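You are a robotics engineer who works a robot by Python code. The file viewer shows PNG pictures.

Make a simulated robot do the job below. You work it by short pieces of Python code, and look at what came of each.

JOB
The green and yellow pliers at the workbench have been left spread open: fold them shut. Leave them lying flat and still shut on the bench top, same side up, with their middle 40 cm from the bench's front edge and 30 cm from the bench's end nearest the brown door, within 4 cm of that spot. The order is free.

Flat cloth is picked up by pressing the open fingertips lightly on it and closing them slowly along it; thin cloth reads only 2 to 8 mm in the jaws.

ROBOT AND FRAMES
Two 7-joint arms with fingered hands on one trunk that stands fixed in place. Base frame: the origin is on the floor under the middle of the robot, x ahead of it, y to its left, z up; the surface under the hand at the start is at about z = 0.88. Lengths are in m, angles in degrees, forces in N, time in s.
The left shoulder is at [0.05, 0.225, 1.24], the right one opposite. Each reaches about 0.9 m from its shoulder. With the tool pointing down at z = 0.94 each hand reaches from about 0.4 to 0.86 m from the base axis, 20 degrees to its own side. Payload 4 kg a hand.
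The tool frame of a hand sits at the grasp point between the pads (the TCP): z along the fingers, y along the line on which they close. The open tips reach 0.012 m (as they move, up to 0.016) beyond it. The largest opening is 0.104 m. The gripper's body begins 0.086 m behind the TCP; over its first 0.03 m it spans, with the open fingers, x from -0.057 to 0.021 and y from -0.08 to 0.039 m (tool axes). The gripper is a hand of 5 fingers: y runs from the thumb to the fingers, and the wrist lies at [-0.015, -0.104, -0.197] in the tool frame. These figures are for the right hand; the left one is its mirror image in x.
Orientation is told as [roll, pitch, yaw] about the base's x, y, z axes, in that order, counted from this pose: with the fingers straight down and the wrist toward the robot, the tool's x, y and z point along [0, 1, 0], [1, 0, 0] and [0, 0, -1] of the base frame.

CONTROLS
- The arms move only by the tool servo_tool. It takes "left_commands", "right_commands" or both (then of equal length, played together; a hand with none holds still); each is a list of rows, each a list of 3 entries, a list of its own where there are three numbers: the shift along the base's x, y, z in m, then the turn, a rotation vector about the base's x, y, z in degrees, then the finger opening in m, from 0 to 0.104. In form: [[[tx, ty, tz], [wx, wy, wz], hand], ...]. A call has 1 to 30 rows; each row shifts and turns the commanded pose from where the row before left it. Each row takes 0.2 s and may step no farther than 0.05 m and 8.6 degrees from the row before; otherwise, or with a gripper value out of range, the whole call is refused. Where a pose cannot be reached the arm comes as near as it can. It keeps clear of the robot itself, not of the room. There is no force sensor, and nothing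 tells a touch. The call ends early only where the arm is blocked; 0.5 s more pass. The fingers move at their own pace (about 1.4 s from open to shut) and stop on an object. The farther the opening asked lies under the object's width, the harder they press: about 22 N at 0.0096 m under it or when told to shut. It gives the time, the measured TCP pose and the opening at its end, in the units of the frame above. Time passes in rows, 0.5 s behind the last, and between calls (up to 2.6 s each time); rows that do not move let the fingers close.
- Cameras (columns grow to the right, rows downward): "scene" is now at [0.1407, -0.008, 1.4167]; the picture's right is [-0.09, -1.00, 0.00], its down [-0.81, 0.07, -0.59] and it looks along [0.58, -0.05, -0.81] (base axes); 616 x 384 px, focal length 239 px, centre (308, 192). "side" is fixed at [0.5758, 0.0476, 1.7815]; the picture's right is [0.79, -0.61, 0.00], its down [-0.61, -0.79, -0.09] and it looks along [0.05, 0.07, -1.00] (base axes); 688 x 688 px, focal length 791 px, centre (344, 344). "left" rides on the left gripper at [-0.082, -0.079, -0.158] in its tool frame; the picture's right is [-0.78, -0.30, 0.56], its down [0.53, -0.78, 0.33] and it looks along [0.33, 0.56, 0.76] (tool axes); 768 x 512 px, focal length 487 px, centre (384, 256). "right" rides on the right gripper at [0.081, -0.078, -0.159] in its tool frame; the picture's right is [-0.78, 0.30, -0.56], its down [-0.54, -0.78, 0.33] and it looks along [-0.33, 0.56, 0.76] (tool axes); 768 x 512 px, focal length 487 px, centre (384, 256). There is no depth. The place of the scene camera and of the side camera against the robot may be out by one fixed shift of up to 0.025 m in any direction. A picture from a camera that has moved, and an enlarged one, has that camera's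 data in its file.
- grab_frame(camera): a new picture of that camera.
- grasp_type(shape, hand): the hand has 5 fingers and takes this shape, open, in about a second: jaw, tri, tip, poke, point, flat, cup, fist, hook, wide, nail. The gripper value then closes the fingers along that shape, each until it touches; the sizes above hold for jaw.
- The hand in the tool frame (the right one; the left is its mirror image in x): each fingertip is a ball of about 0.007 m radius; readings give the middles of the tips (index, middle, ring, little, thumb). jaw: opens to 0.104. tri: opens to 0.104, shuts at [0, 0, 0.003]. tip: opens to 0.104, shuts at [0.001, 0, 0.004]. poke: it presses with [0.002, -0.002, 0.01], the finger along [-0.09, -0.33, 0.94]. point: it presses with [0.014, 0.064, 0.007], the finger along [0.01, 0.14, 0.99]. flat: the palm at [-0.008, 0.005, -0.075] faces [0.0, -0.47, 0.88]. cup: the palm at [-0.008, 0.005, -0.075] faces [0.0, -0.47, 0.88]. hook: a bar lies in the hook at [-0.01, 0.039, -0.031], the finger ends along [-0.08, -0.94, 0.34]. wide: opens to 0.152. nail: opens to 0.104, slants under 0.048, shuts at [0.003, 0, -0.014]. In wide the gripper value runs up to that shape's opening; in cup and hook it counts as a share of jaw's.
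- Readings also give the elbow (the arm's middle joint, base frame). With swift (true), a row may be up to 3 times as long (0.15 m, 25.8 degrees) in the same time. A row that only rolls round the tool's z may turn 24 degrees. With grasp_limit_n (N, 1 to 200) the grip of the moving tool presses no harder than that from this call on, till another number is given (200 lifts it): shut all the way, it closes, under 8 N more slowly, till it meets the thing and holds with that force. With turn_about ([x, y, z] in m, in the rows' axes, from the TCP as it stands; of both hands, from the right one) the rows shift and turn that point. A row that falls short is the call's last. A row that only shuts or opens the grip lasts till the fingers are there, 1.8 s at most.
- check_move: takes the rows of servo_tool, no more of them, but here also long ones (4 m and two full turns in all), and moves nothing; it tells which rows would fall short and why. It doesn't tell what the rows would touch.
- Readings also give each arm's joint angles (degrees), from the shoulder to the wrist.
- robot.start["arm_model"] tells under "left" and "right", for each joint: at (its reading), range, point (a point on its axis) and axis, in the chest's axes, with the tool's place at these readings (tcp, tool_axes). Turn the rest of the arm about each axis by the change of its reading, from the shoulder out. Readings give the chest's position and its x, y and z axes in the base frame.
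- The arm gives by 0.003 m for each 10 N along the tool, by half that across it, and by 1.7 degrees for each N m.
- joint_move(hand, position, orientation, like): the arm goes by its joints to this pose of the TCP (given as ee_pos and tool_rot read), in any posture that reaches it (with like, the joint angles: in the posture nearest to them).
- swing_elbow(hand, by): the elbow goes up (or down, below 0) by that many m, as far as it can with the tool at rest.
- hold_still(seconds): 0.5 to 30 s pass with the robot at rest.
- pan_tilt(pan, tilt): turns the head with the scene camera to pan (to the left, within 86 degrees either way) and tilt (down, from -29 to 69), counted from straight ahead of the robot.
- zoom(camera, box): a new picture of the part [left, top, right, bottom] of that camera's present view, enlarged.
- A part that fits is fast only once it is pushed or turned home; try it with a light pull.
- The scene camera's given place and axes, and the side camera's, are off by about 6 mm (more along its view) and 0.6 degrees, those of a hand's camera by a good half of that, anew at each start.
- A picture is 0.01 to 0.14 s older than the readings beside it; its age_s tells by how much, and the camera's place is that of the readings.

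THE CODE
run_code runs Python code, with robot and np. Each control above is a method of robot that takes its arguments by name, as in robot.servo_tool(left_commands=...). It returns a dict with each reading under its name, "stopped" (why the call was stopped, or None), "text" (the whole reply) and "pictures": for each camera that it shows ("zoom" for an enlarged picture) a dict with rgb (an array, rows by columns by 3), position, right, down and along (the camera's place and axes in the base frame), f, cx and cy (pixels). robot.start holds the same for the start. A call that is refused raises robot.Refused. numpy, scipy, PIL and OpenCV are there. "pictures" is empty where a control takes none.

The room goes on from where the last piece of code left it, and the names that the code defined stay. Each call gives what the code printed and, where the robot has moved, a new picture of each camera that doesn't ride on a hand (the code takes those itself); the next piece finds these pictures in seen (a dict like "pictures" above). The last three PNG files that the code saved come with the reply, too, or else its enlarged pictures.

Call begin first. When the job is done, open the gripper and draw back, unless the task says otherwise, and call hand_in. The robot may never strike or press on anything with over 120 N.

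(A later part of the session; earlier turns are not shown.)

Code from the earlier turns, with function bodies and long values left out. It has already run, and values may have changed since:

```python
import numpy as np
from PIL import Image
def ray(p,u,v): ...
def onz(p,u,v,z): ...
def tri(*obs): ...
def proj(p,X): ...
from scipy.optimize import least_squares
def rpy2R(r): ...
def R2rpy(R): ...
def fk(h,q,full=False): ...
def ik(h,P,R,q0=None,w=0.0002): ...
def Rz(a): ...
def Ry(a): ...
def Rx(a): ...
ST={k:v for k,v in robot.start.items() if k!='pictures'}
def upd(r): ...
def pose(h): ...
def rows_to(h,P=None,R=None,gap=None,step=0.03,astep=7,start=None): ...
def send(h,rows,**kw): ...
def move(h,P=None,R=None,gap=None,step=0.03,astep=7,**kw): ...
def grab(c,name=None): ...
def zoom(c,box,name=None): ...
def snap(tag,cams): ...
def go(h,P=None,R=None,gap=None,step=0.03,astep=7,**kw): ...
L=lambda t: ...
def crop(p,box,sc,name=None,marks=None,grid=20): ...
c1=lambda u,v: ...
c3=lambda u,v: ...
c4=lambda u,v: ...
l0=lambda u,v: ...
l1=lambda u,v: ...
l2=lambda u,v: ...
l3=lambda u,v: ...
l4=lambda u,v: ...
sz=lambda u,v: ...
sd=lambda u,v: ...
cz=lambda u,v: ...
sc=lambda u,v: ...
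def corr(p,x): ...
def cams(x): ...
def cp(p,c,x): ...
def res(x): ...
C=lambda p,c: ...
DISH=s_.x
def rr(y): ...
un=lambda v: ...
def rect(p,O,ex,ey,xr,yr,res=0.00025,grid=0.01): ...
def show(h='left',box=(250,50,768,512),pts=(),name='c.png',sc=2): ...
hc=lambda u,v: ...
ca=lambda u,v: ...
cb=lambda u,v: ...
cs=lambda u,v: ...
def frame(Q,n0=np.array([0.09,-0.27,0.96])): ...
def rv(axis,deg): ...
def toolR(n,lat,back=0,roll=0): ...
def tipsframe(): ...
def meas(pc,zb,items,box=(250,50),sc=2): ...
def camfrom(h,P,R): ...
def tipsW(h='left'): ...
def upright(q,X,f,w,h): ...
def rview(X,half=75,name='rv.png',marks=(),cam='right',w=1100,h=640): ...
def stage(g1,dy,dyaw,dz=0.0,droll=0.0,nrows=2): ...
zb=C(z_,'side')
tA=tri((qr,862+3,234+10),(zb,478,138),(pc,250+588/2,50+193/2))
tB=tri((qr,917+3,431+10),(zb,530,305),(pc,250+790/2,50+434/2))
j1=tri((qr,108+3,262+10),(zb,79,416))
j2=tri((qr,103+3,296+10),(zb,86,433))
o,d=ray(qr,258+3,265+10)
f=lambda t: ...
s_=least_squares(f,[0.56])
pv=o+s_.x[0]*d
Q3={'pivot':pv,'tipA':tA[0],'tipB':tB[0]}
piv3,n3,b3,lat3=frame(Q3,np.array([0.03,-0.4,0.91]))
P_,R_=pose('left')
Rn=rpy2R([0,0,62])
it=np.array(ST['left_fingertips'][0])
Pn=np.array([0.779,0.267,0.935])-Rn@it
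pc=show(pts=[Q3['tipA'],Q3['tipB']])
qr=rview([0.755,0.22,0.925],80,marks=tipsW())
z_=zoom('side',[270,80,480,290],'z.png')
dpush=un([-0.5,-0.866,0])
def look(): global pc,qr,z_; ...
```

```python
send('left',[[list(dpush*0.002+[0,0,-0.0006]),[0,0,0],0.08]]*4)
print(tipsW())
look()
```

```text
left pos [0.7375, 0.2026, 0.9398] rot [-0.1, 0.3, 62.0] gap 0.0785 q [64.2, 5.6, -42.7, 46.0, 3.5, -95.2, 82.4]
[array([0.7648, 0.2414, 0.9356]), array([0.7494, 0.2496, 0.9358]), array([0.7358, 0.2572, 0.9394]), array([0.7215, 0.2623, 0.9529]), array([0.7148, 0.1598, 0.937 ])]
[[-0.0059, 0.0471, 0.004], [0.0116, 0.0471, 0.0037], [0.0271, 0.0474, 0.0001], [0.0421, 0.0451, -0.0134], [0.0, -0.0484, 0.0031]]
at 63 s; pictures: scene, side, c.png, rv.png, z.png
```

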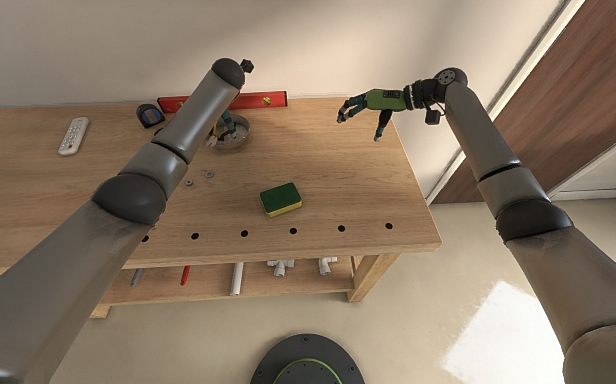

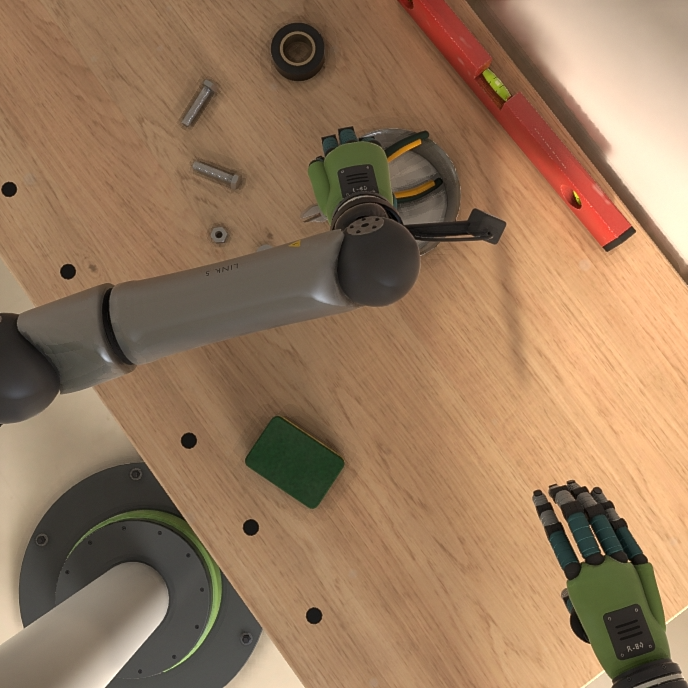

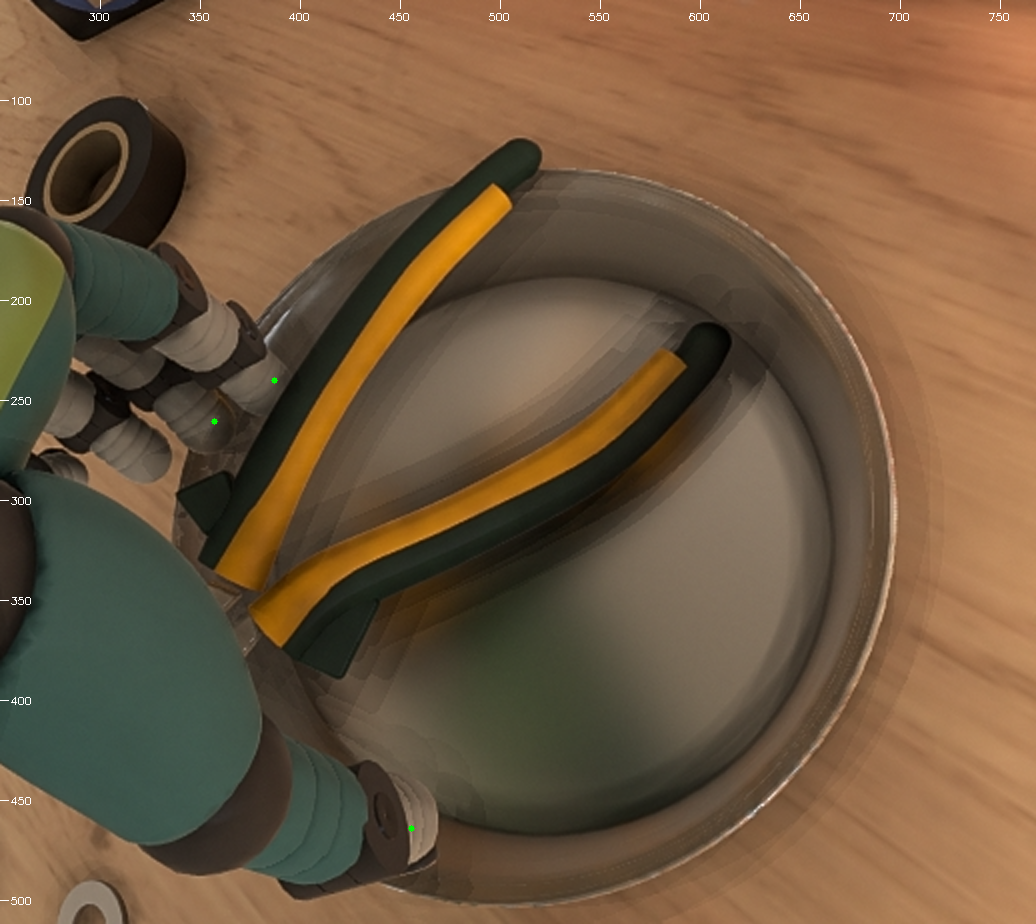

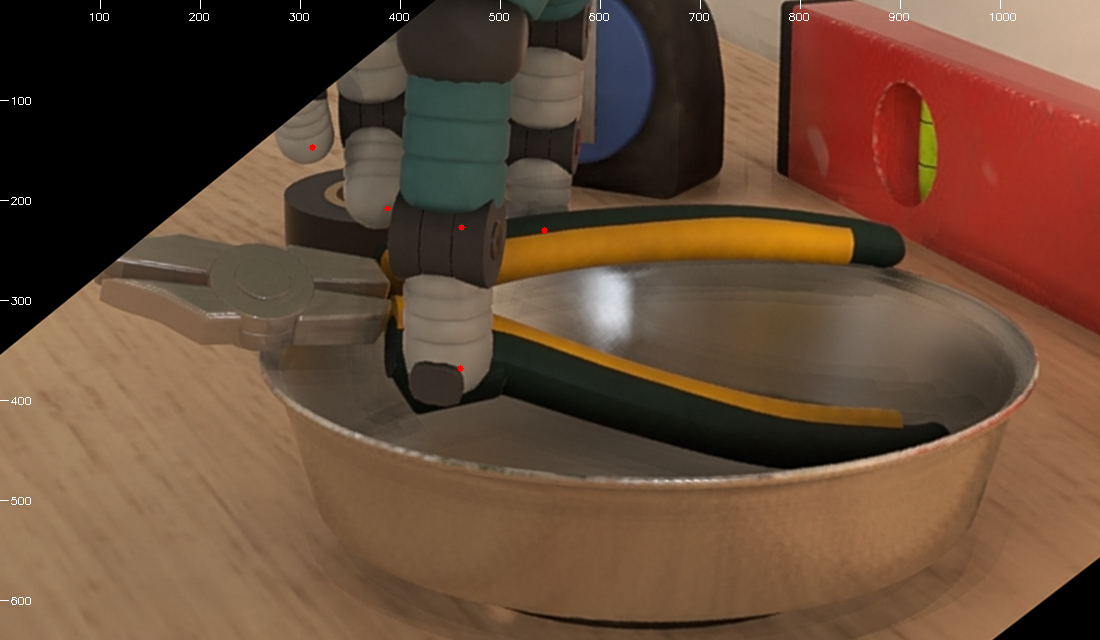

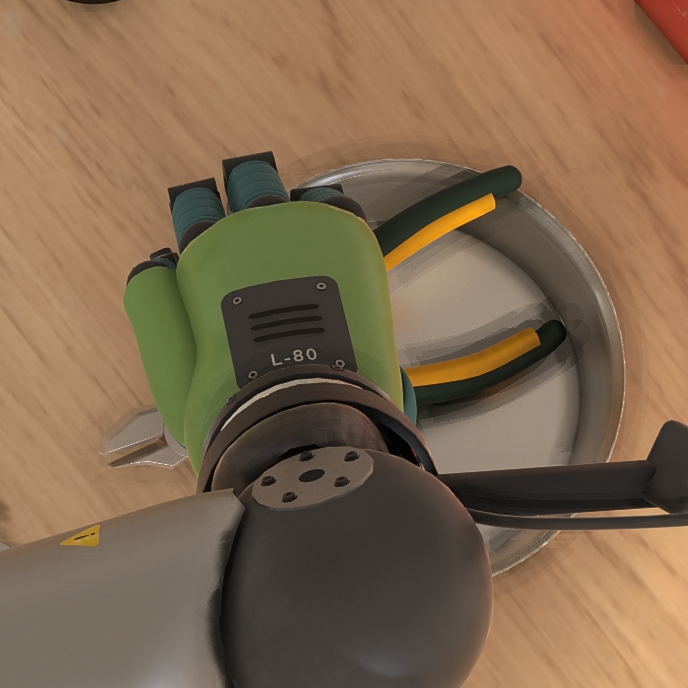

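```python
dp2=un([-0.6,-0.8,0])
send('left',[[list(dp2*0.002+[0,0,-0.0002]),[0,0,0],0.08]]*5)
print(tipsW())
look()
```

```text
left pos [0.7314, 0.1947, 0.9382] rot [-0.1, 0.3, 62.0] gap 0.0792 q [63.3, 5.4, -42.8, 47.9, 3.2, -96.6, 83.1]
[array([0.7587, 0.2335, 0.934 ]), array([0.7433, 0.2417, 0.9342]), array([0.7297, 0.2493, 0.9378]), array([0.7154, 0.2544, 0.9513]), array([0.7087, 0.1519, 0.9354])]
[[-0.0059, 0.0471, 0.004], [0.0116, 0.0471, 0.0037], [0.0271, 0.0474, 0.0001], [0.0421, 0.0451, -0.0134], [0.0, -0.0484, 0.0031]]
at 65 s; pictures: scene, side, c.png, rv.png, z.png
```

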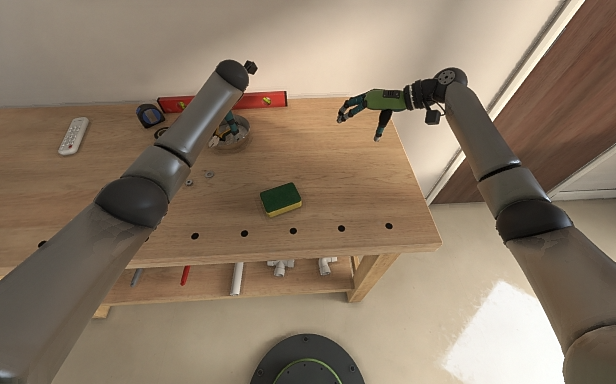

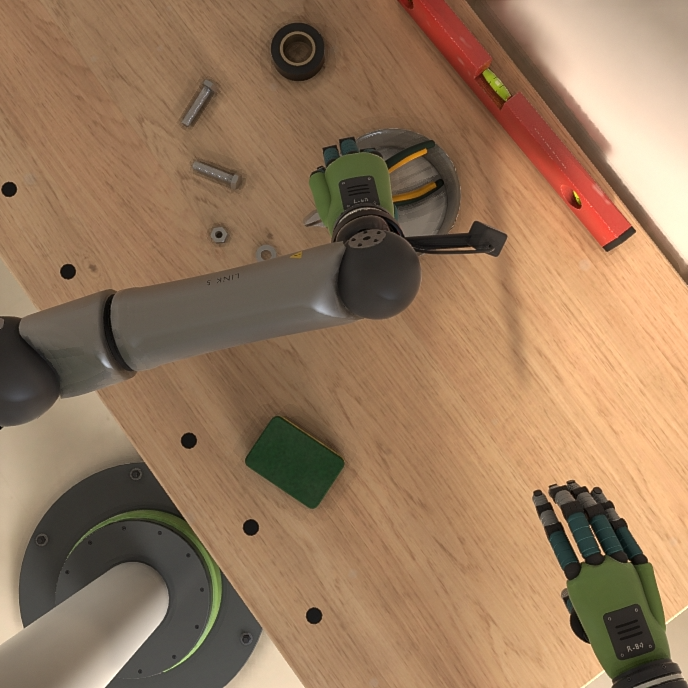

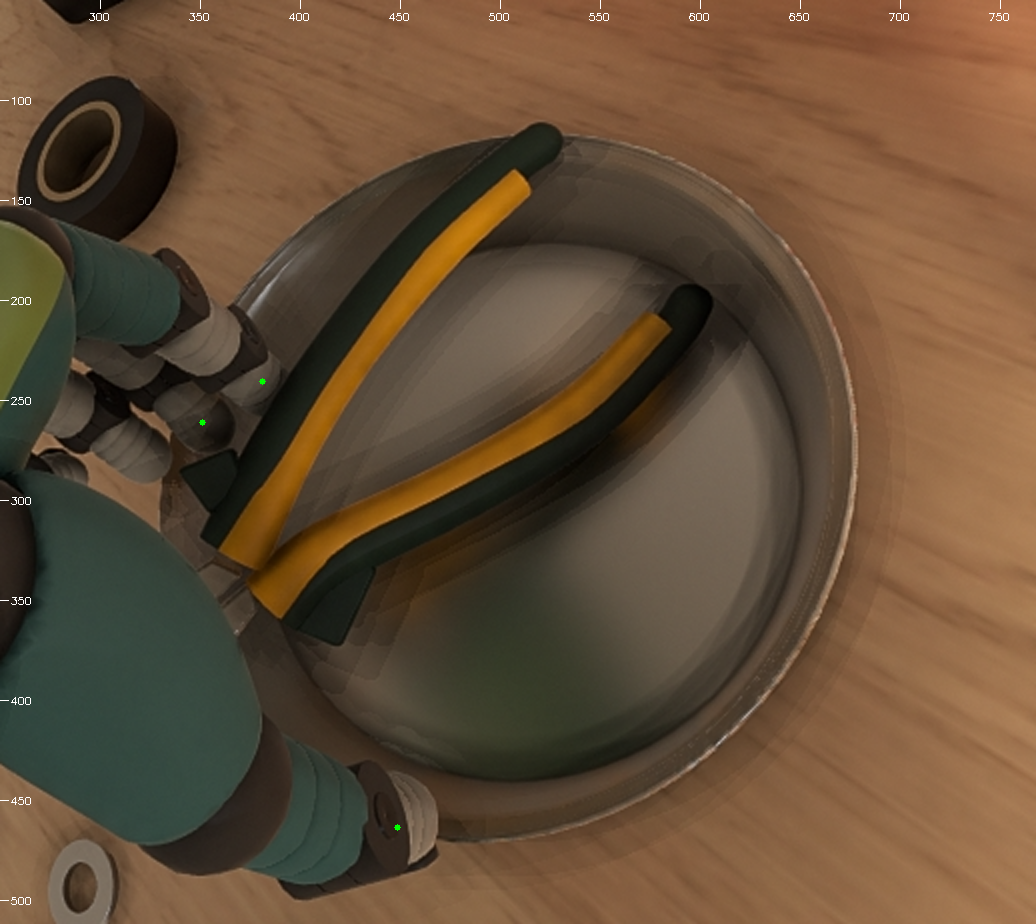

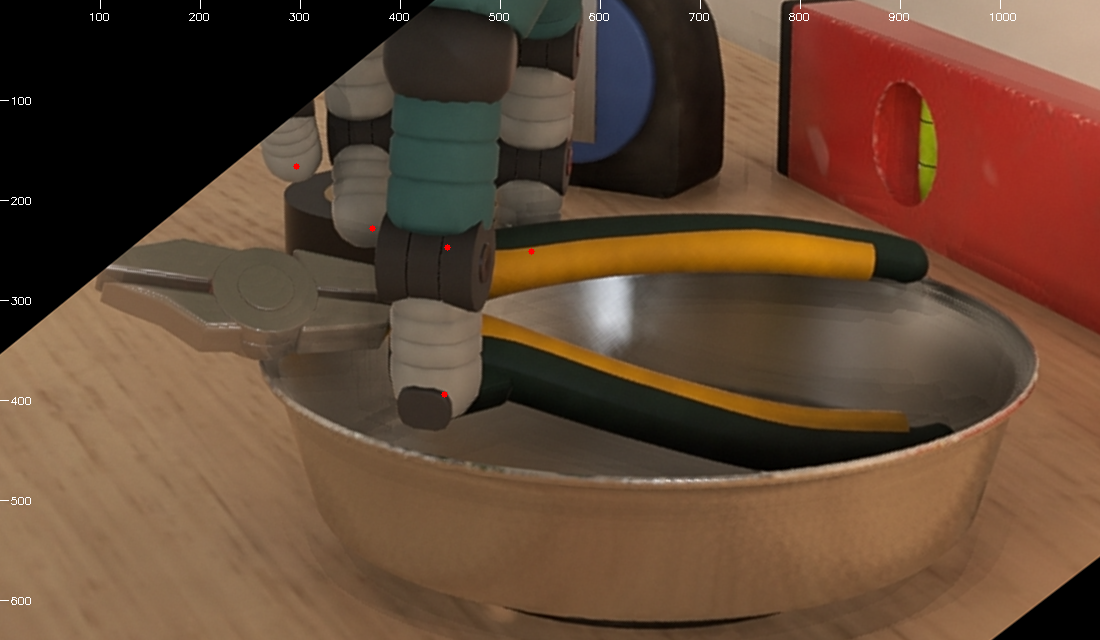

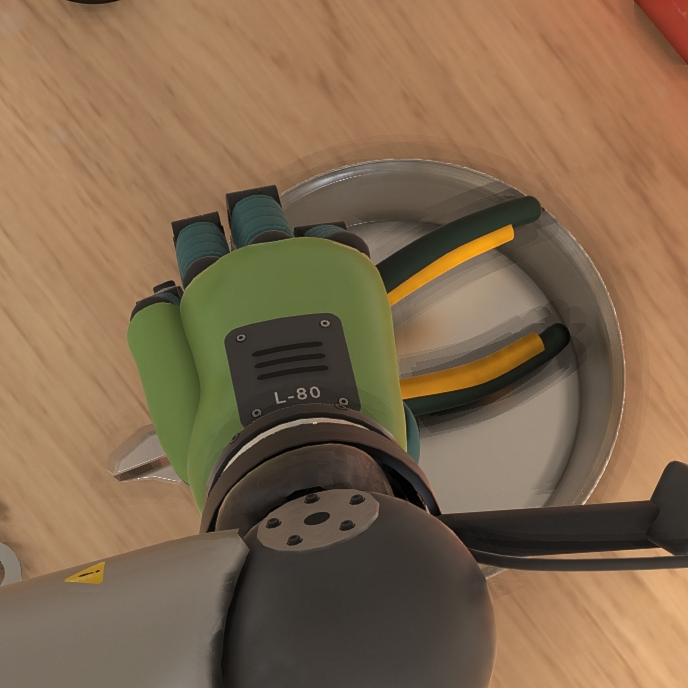

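```python
dp3=un([-0.9,-0.42,0])
send('left',[[list(dp3*0.0018),[0,0,0],0.08]]*5)
print(tipsW())
look()
```

```text
left pos [0.7233, 0.1914, 0.9384] rot [-0.1, 0.3, 62.0] gap 0.0798 q [62.1, 5.9, -42.8, 51.0, 3.0, -98.3, 83.6]
[array([0.7506, 0.2302, 0.9342]), array([0.7352, 0.2384, 0.9344]), array([0.7216, 0.246 , 0.938 ]), array([0.7073, 0.2511, 0.9515]), array([0.7006, 0.1486, 0.9356])]
[[-0.0059, 0.0471, 0.004], [0.0116, 0.0471, 0.0037], [0.0271, 0.0474, 0.0001], [0.0421, 0.0451, -0.0134], [0.0, -0.0484, 0.0031]]
at 66 s; pictures: scene, side, c.png, rv.png, z.png
```

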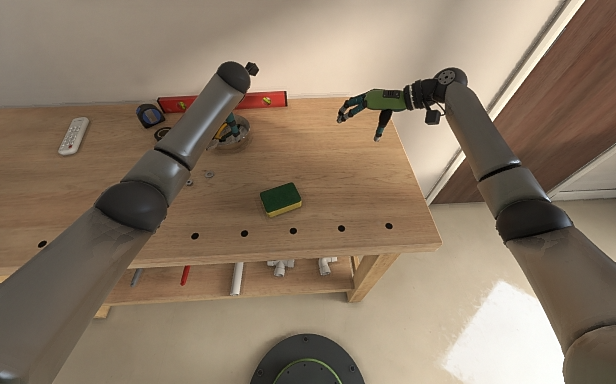

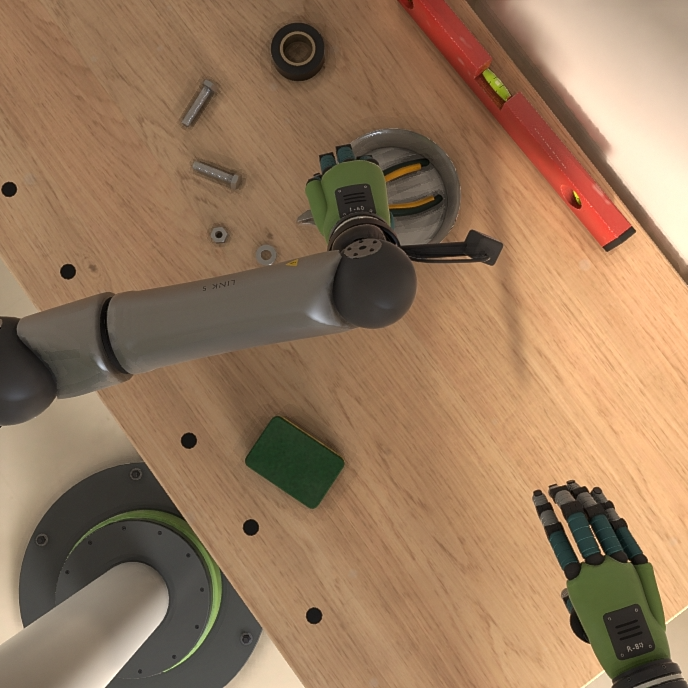

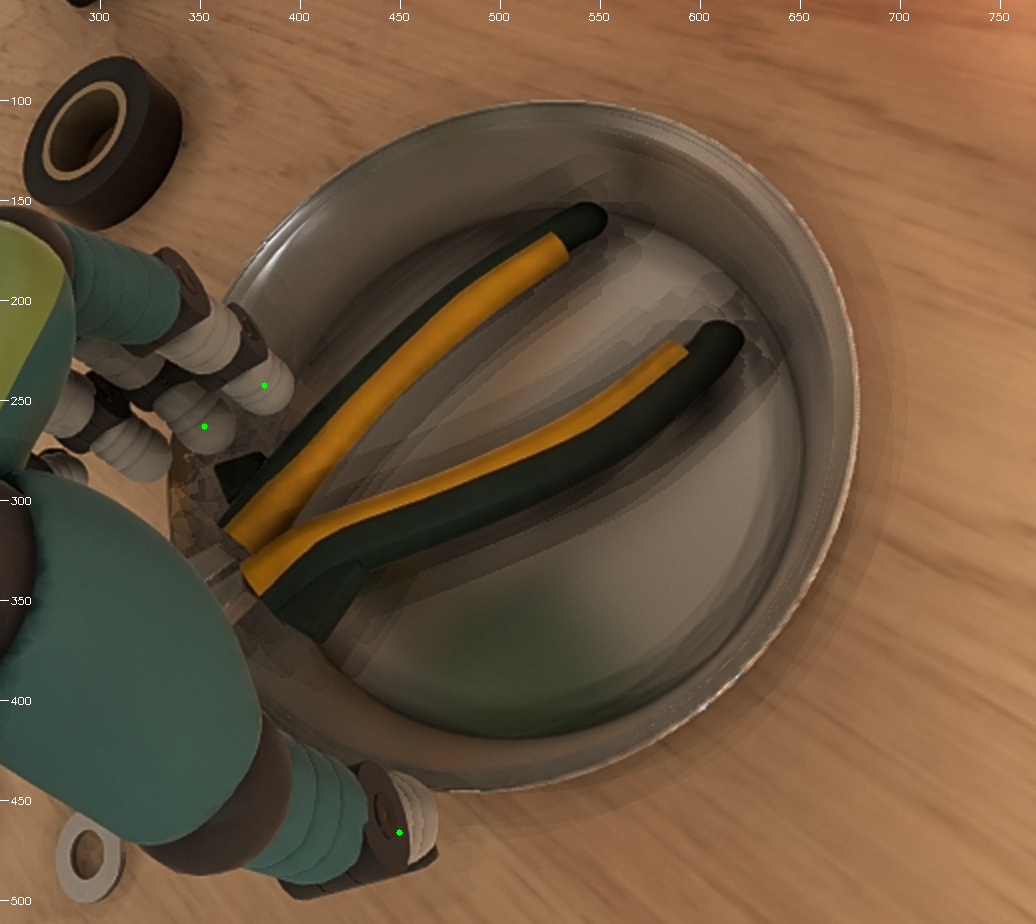

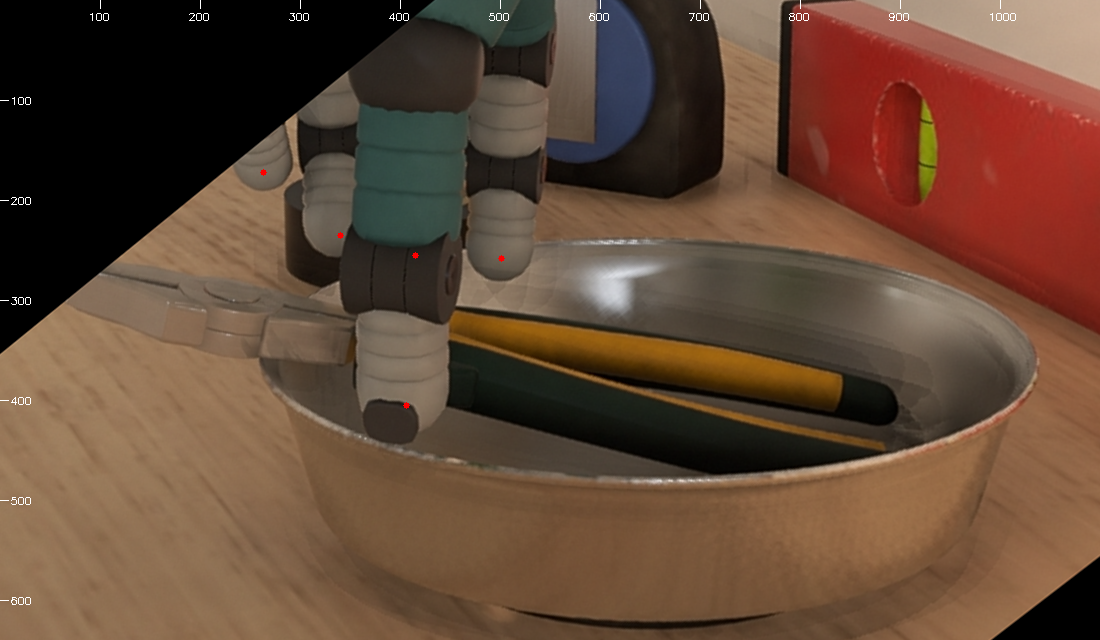

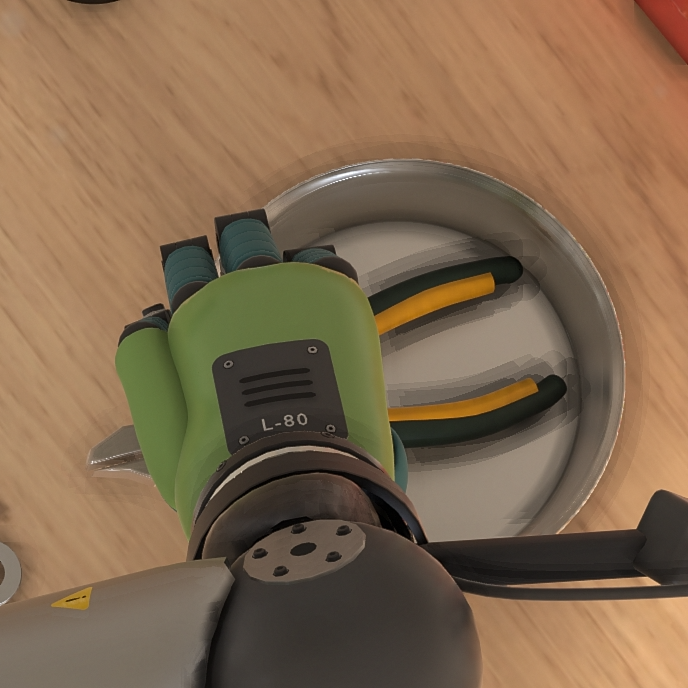

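```python
P_,R_=pose('left')
go('left',P_+[0,0,0.05],R_,step=0.015)
go('left',[0.665,0.245,1.0],rpy2R([0,0,45]))
pA=C(grab('left'),'left');crop(pA,(370,60,768,460),2.5,'cA.png',None,20)
go('left',[0.57,0.27,1.03],rpy2R([0,0,10]))
qr=rview([0.745,0.205,0.92],80,marks=[np.array([DISH[0]+DISH[3]*np.cos(t),DISH[1]+DISH[3]*np.sin(t),DISH[2]]) for t in np.arange(0,6.28,0.5)])
zS=C(zoom('side',[280,100,470,290],'z.png'),'side')
```

```text
left pos [0.724, 0.1917, 0.9897] rot [-0.1, 0.3, 62.0] gap 0.0798 q [65.4, 6.3, -41.3, 53.7, 3.4, -103.4, 80.8]
left pos [0.6638, 0.2438, 0.999] rot [0.1, -0.3, 44.9] gap 0.0798 q [55.2, 23.1, -39.9, 83.8, 12.2, -105.4, 68.1]
left pos [0.5691, 0.2704, 1.0283] rot [0.1, 0.0, 10.2] gap 0.0798 q [44.2, 42.8, -31.1, 111.6, 35.3, -96.5, 44.8]
at 70 s; pictures: scene, side, cA.png, rv.png, z.png
```

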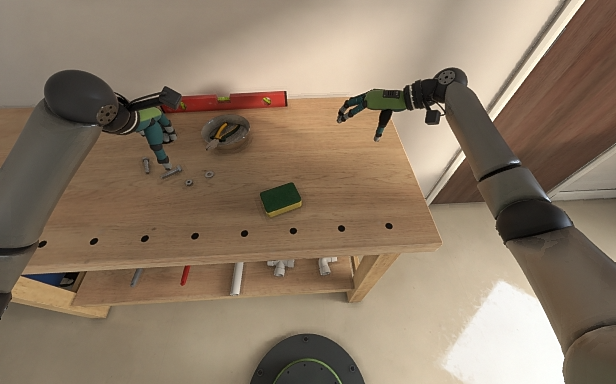

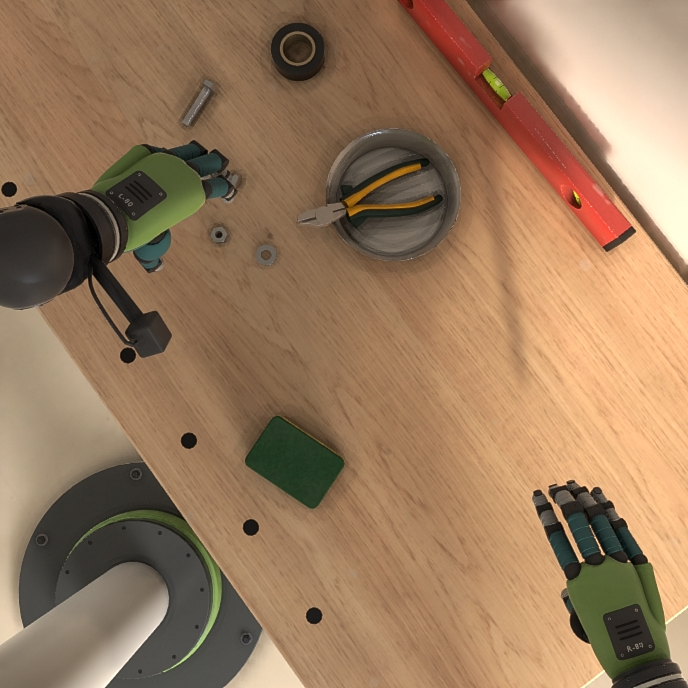

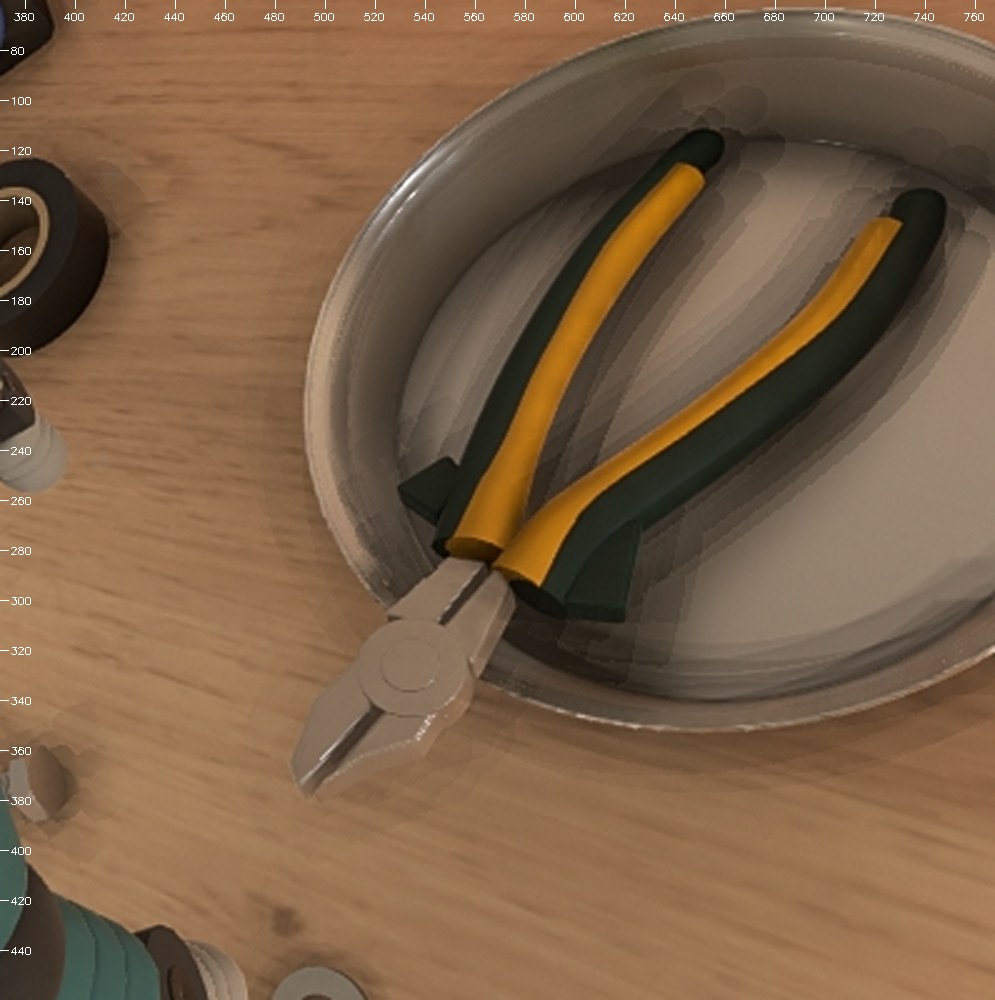

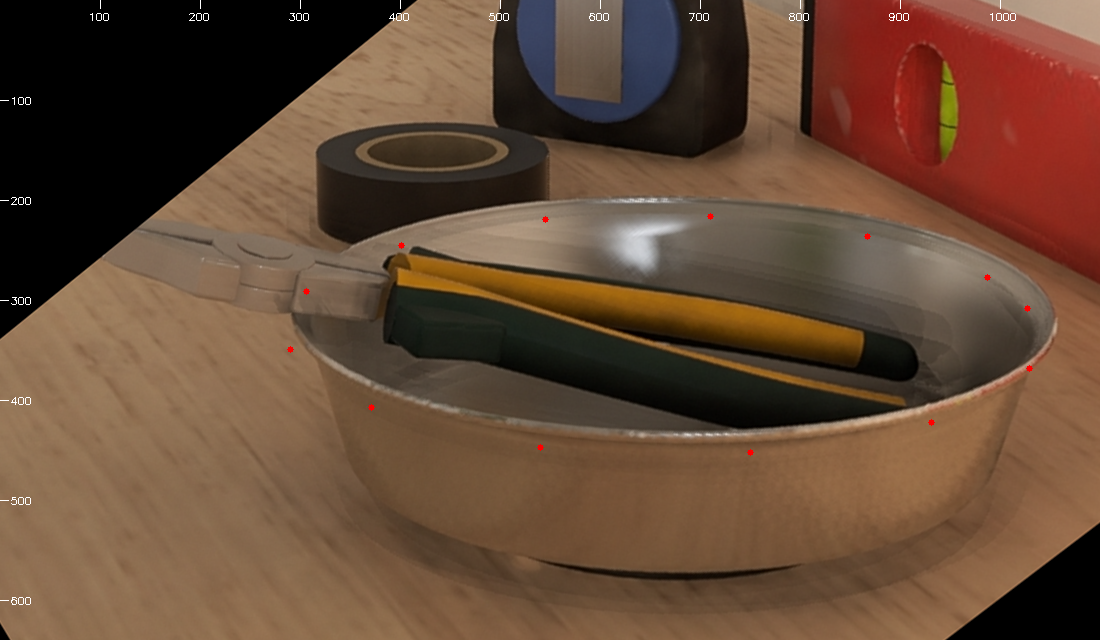

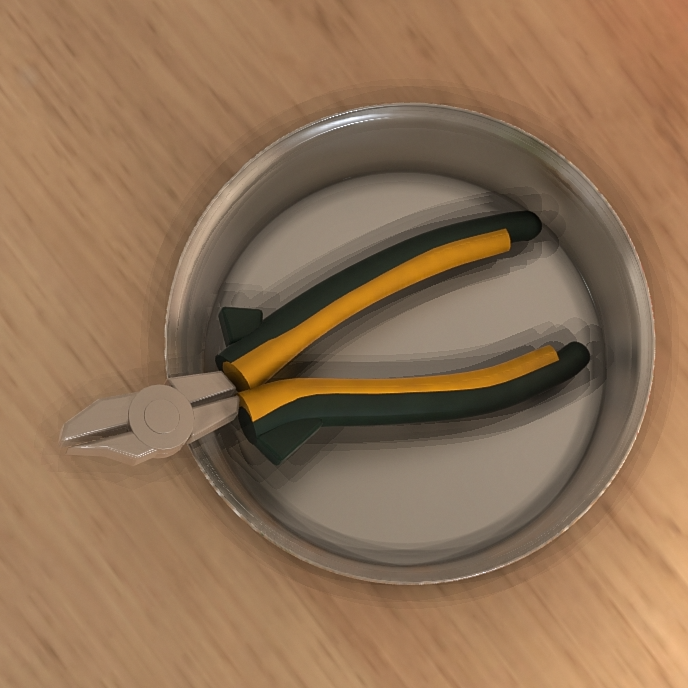

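```python
ca=lambda u,v:(pA,370+u/2.5,60+v/2.5);cs=lambda u,v:(zS,u,v);cr=lambda u,v:(qr,u+4,v+12)
Q={}
for k,o in {'pivot':[ca(409,663),cs(161,416),cr(264,246)],'tipA':[ca(703,150),cs(527,225),cr(897,359)],'tipB':[ca(918,213),cs(575,358)],'gA':[ca(400,490),cs(219,309)],'gB':[ca(624,606),cs(279,464),cr(415,340)],'yA':[ca(676,164),cs(507,229),cr(862,331)],'yB':[ca(902,220),cs(558,360)],'jaw':[ca(305,785),cs(63,447)]}.items():
    Q[k],e=tri(*o);print(k,Q[k],np.round(e,4))
piv,n,b,lat=frame(Q,np.array([0.22,-0.08,0.97]))
a1=rect(pA,piv,b,lat,(-0.04,0.16),(-0.08,0.08));a2=rect(zS,piv,b,lat,(-0.04,0.16),(-0.08,0.08))
Image.fromarray(np.hstack([a1,a2])).save('rect.png')
rp=[onz(zS,u,v,0.921)[:2] for u,v in [(655,345),(410,584),(165,330),(405,102),(583,172),(237,512)]]
s_=least_squares(lambda y:[np.linalg.norm(p-y[:2])-y[2] for p in rp],[0.76,0.2,0.07]);print('dish',s_.x)
DISH[:2]=s_.x[:2]
sS=C(grab('side'),'side');sC=C(grab('scene'),'scene')
zf=C(zoom('scene',[330,80,470,270],'zc.png'),'scene')
```

```text
pivot [0.6907 0.2202 0.9347] [0.0008 0.0013 0.0007]
tipA [0.8235 0.2055 0.8979] [0.0011 0.0014 0.0021]
tipB [0.8079 0.1637 0.8982] [0.0002 0.0002]
gA [0.7276 0.2397 0.9169] [0.0011 0.0011]
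gB [0.7118 0.1896 0.9225] [0.0013 0.0013 0.0001]
yA [0.816  0.2076 0.9045] [0.0011 0.001  0.0021]
yB [0.8008 0.1649 0.908 ] [0.0003 0.0003]
jaw [0.6623 0.233  0.9302] [0.001 0.001]
piv [0.6896 0.2206 0.9299] n [ 0.2233 -0.0771  0.9717] b [ 0.9339 -0.2687 -0.236 ] lat [0.2793 0.9601 0.012 ] tipdist 0.0445610206863517
dish [0.7657 0.1957 0.0747]
at 70 s; pictures: rect.png, zc.png
```

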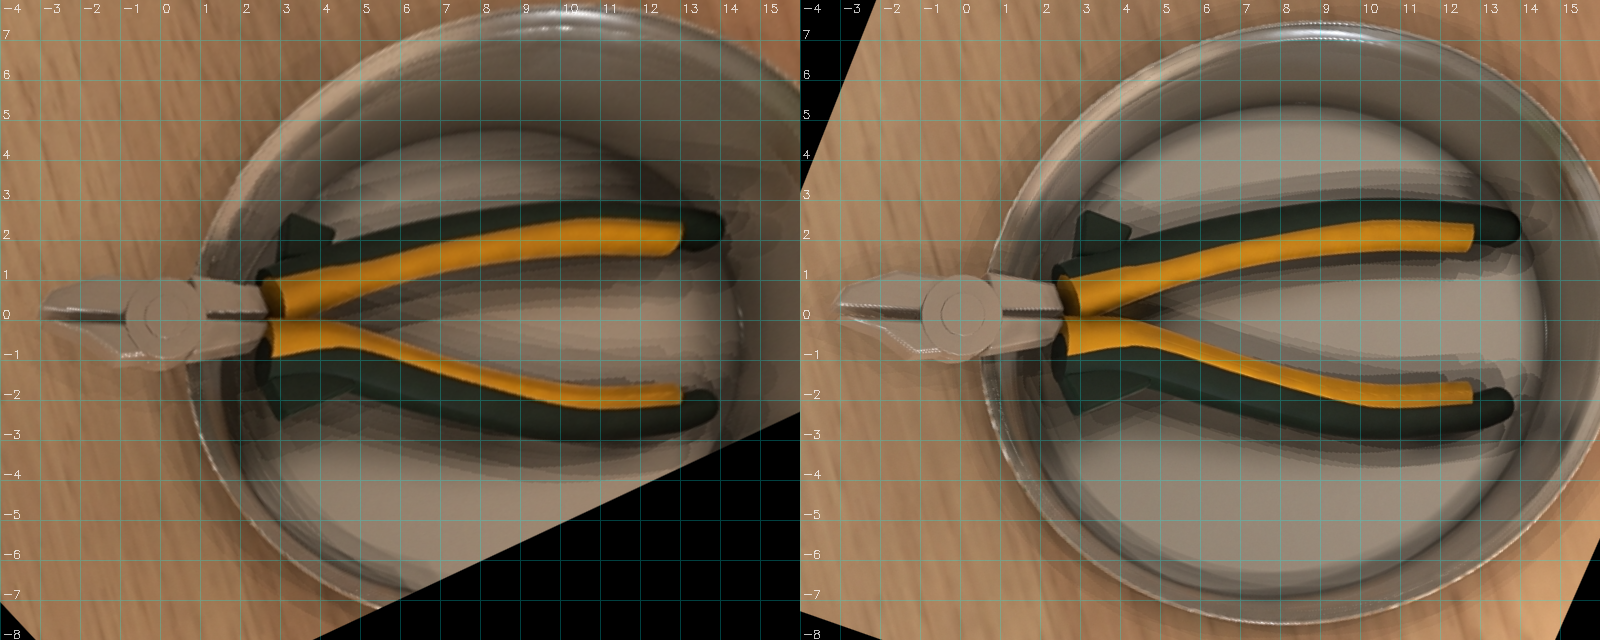

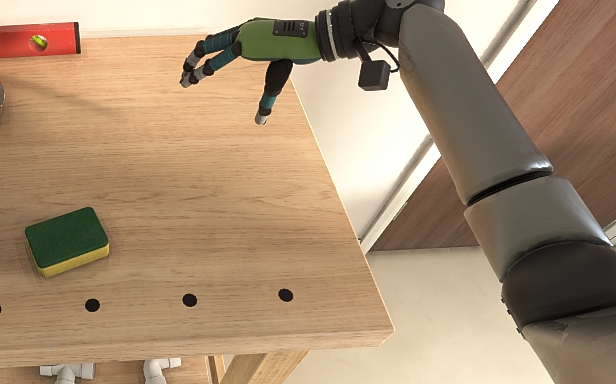

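```python
piv2=piv.copy()
G3=piv+0.046*b+0.002*lat+0.002*n
for back in [8,10,12]:
    R=toolR(n,lat,back,1.0);print(back,R2rpy(R),ik('left',G3,R,[64,3,-48,39,2,-87,85]))
RG3=toolR(n,lat,11,1.0)
r=upd(robot.grasp_type(shape='tri',hand='left'))
go('left',[0.69,0.22,1.0],rpy2R([0,0,55]),gap=0.058)
go('left',G3+np.array([0,0,0.04]),RG3,step=0.015,astep=5)
for t in ST['left_fingertips']:
    w=G3+RG3@np.array(t)-piv2;print(np.array([w@b,w@lat,w@n]))
pc=show(pts=[Q[k] for k in ['tipA','tipB','gA','gB','yB','yA']]+[G3+RG3@np.array(t) for t in np.array(ST['left_fingertips'])[[0,1,4]]])
```

```text
8 [ 5.6536 -1.6587 73.5466] (array([ 73.1334,  -4.0929, -45.6192,  17.944 ,   3.4934, -91.798 ,
        89.1354]), np.float64(0.0001663173263897004), np.float64(5.400455232438522e-05))
10 [ 3.6536 -1.6587 73.5466] (array([ 70.0907,  -1.1513, -45.3379,  26.4177,   3.0791, -94.4426,
        90.5221]), np.float64(4.808370216000081e-05), np.float64(1.7560447251459817e-05))
12 [ 1.6536 -1.6587 73.5466] (array([ 67.9365,   0.8453, -45.0212,  32.1911,   2.7143, -95.6834,
        91.8146]), np.float64(1.3825887598519078e-05), np.float64(7.367714133890831e-06))
left pos [0.6894, 0.2206, 1.0007] rot [0.0, 0.1, 55.0] gap 0.0587 q [60.2, 15.2, -40.9, 71.4, 7.3, -107.5, 75.0]
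left pos [0.7345, 0.2093, 0.9619] rot [2.8, -1.8, 73.7] gap 0.0587 q [70.9, -0.1, -41.9, 32.3, 0.2, -99.7, 88.4]
[0.054  0.0385 0.0005]
[ 0.0379  0.0384 -0.0031]
[ 0.0104 -0.0061  0.0512]
[-0.001  -0.0072  0.0548]
[ 0.0462 -0.0341 -0.0017]
[[-0.0075, 0.0365, 0.0036], [0.009, 0.0363, 0.0041], [0.0255, -0.0072, -0.0552], [0.036, -0.0083, -0.0609], [0.0004, -0.0362, 0.003]]
at 74 s; pictures: scene, side, c.png
```

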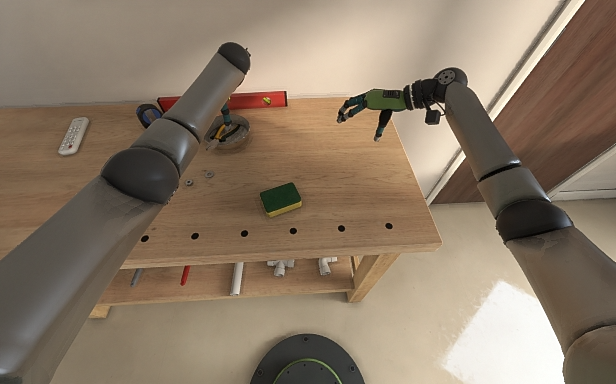

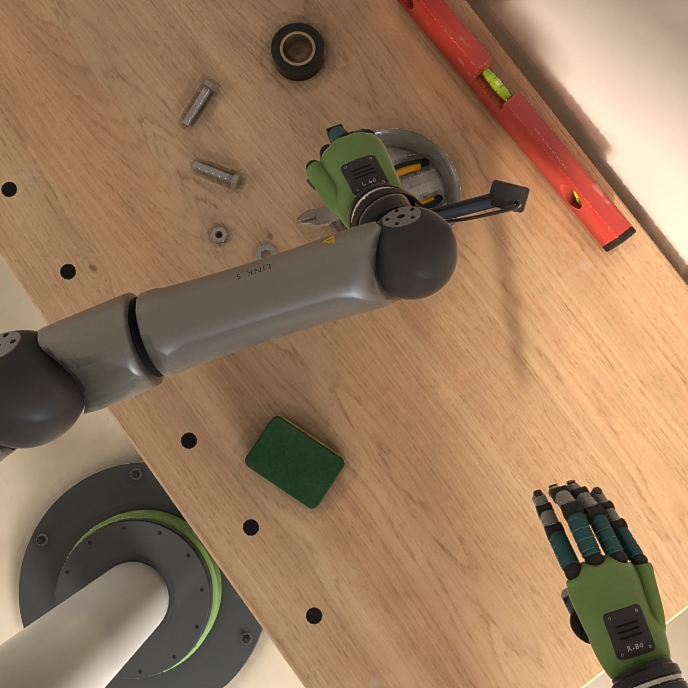

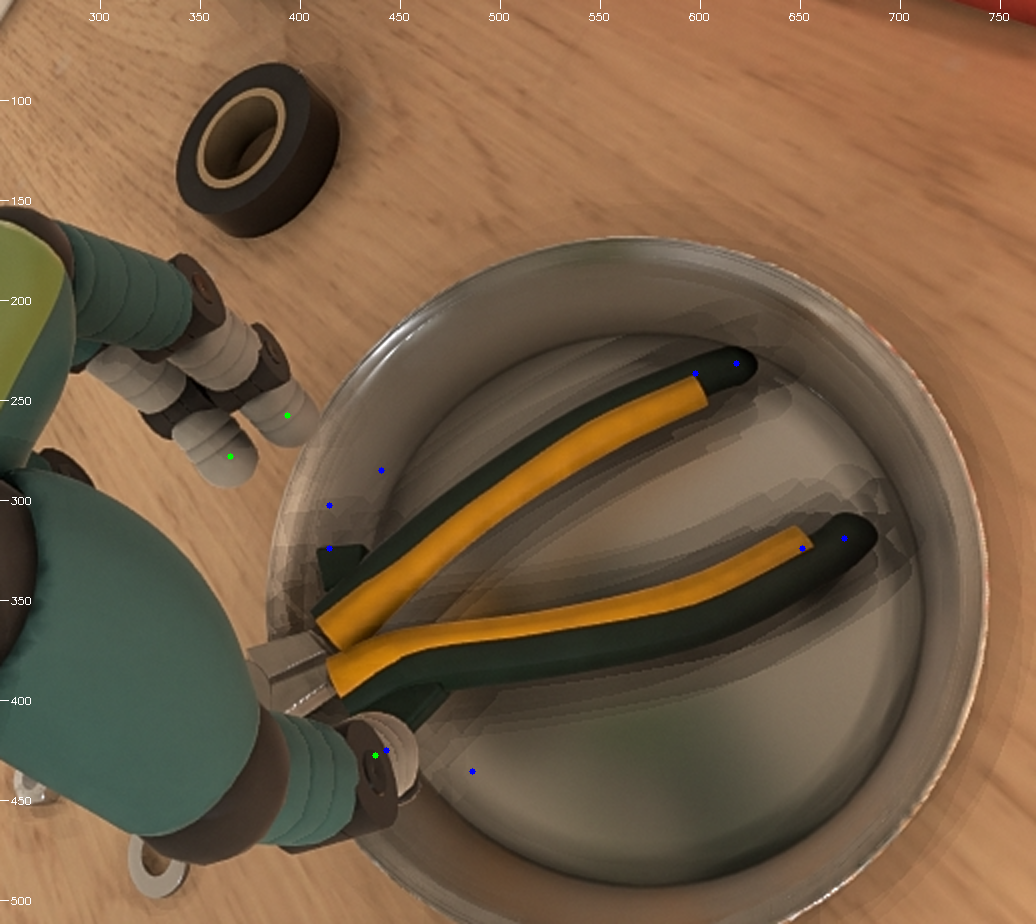

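```python
go('left',G3+np.array([0,0,0.012]),RG3,step=0.01)
go('left',G3,RG3,step=0.004)
tipsframe()
look()
```

```text
left pos [0.7321, 0.2097, 0.9328] rot [2.2, -1.4, 73.7] gap 0.0587 q [68.8, -0.2, -41.7, 31.2, -0.2, -96.6, 90.0]
left pos [0.7345, 0.2096, 0.9219] rot [2.9, -1.9, 73.1] gap 0.0586 q [69.2, -1.5, -42.0, 27.3, -0.5, -94.0, 89.9]
[0.055  0.0384 0.0018]
[ 0.0389  0.0384 -0.0017]
[ 0.0113 -0.0062  0.0524]
[-0.     -0.0073  0.056 ]
[ 0.0467 -0.0342 -0.0007]
[[-0.0075, 0.0365, 0.0036], [0.009, 0.0363, 0.0041], [0.0255, -0.0072, -0.0552], [0.036, -0.0083, -0.0609], [0.0004, -0.0362, 0.003]]
at 76 s; pictures: scene, side, c.png, rv.png, z.png
```

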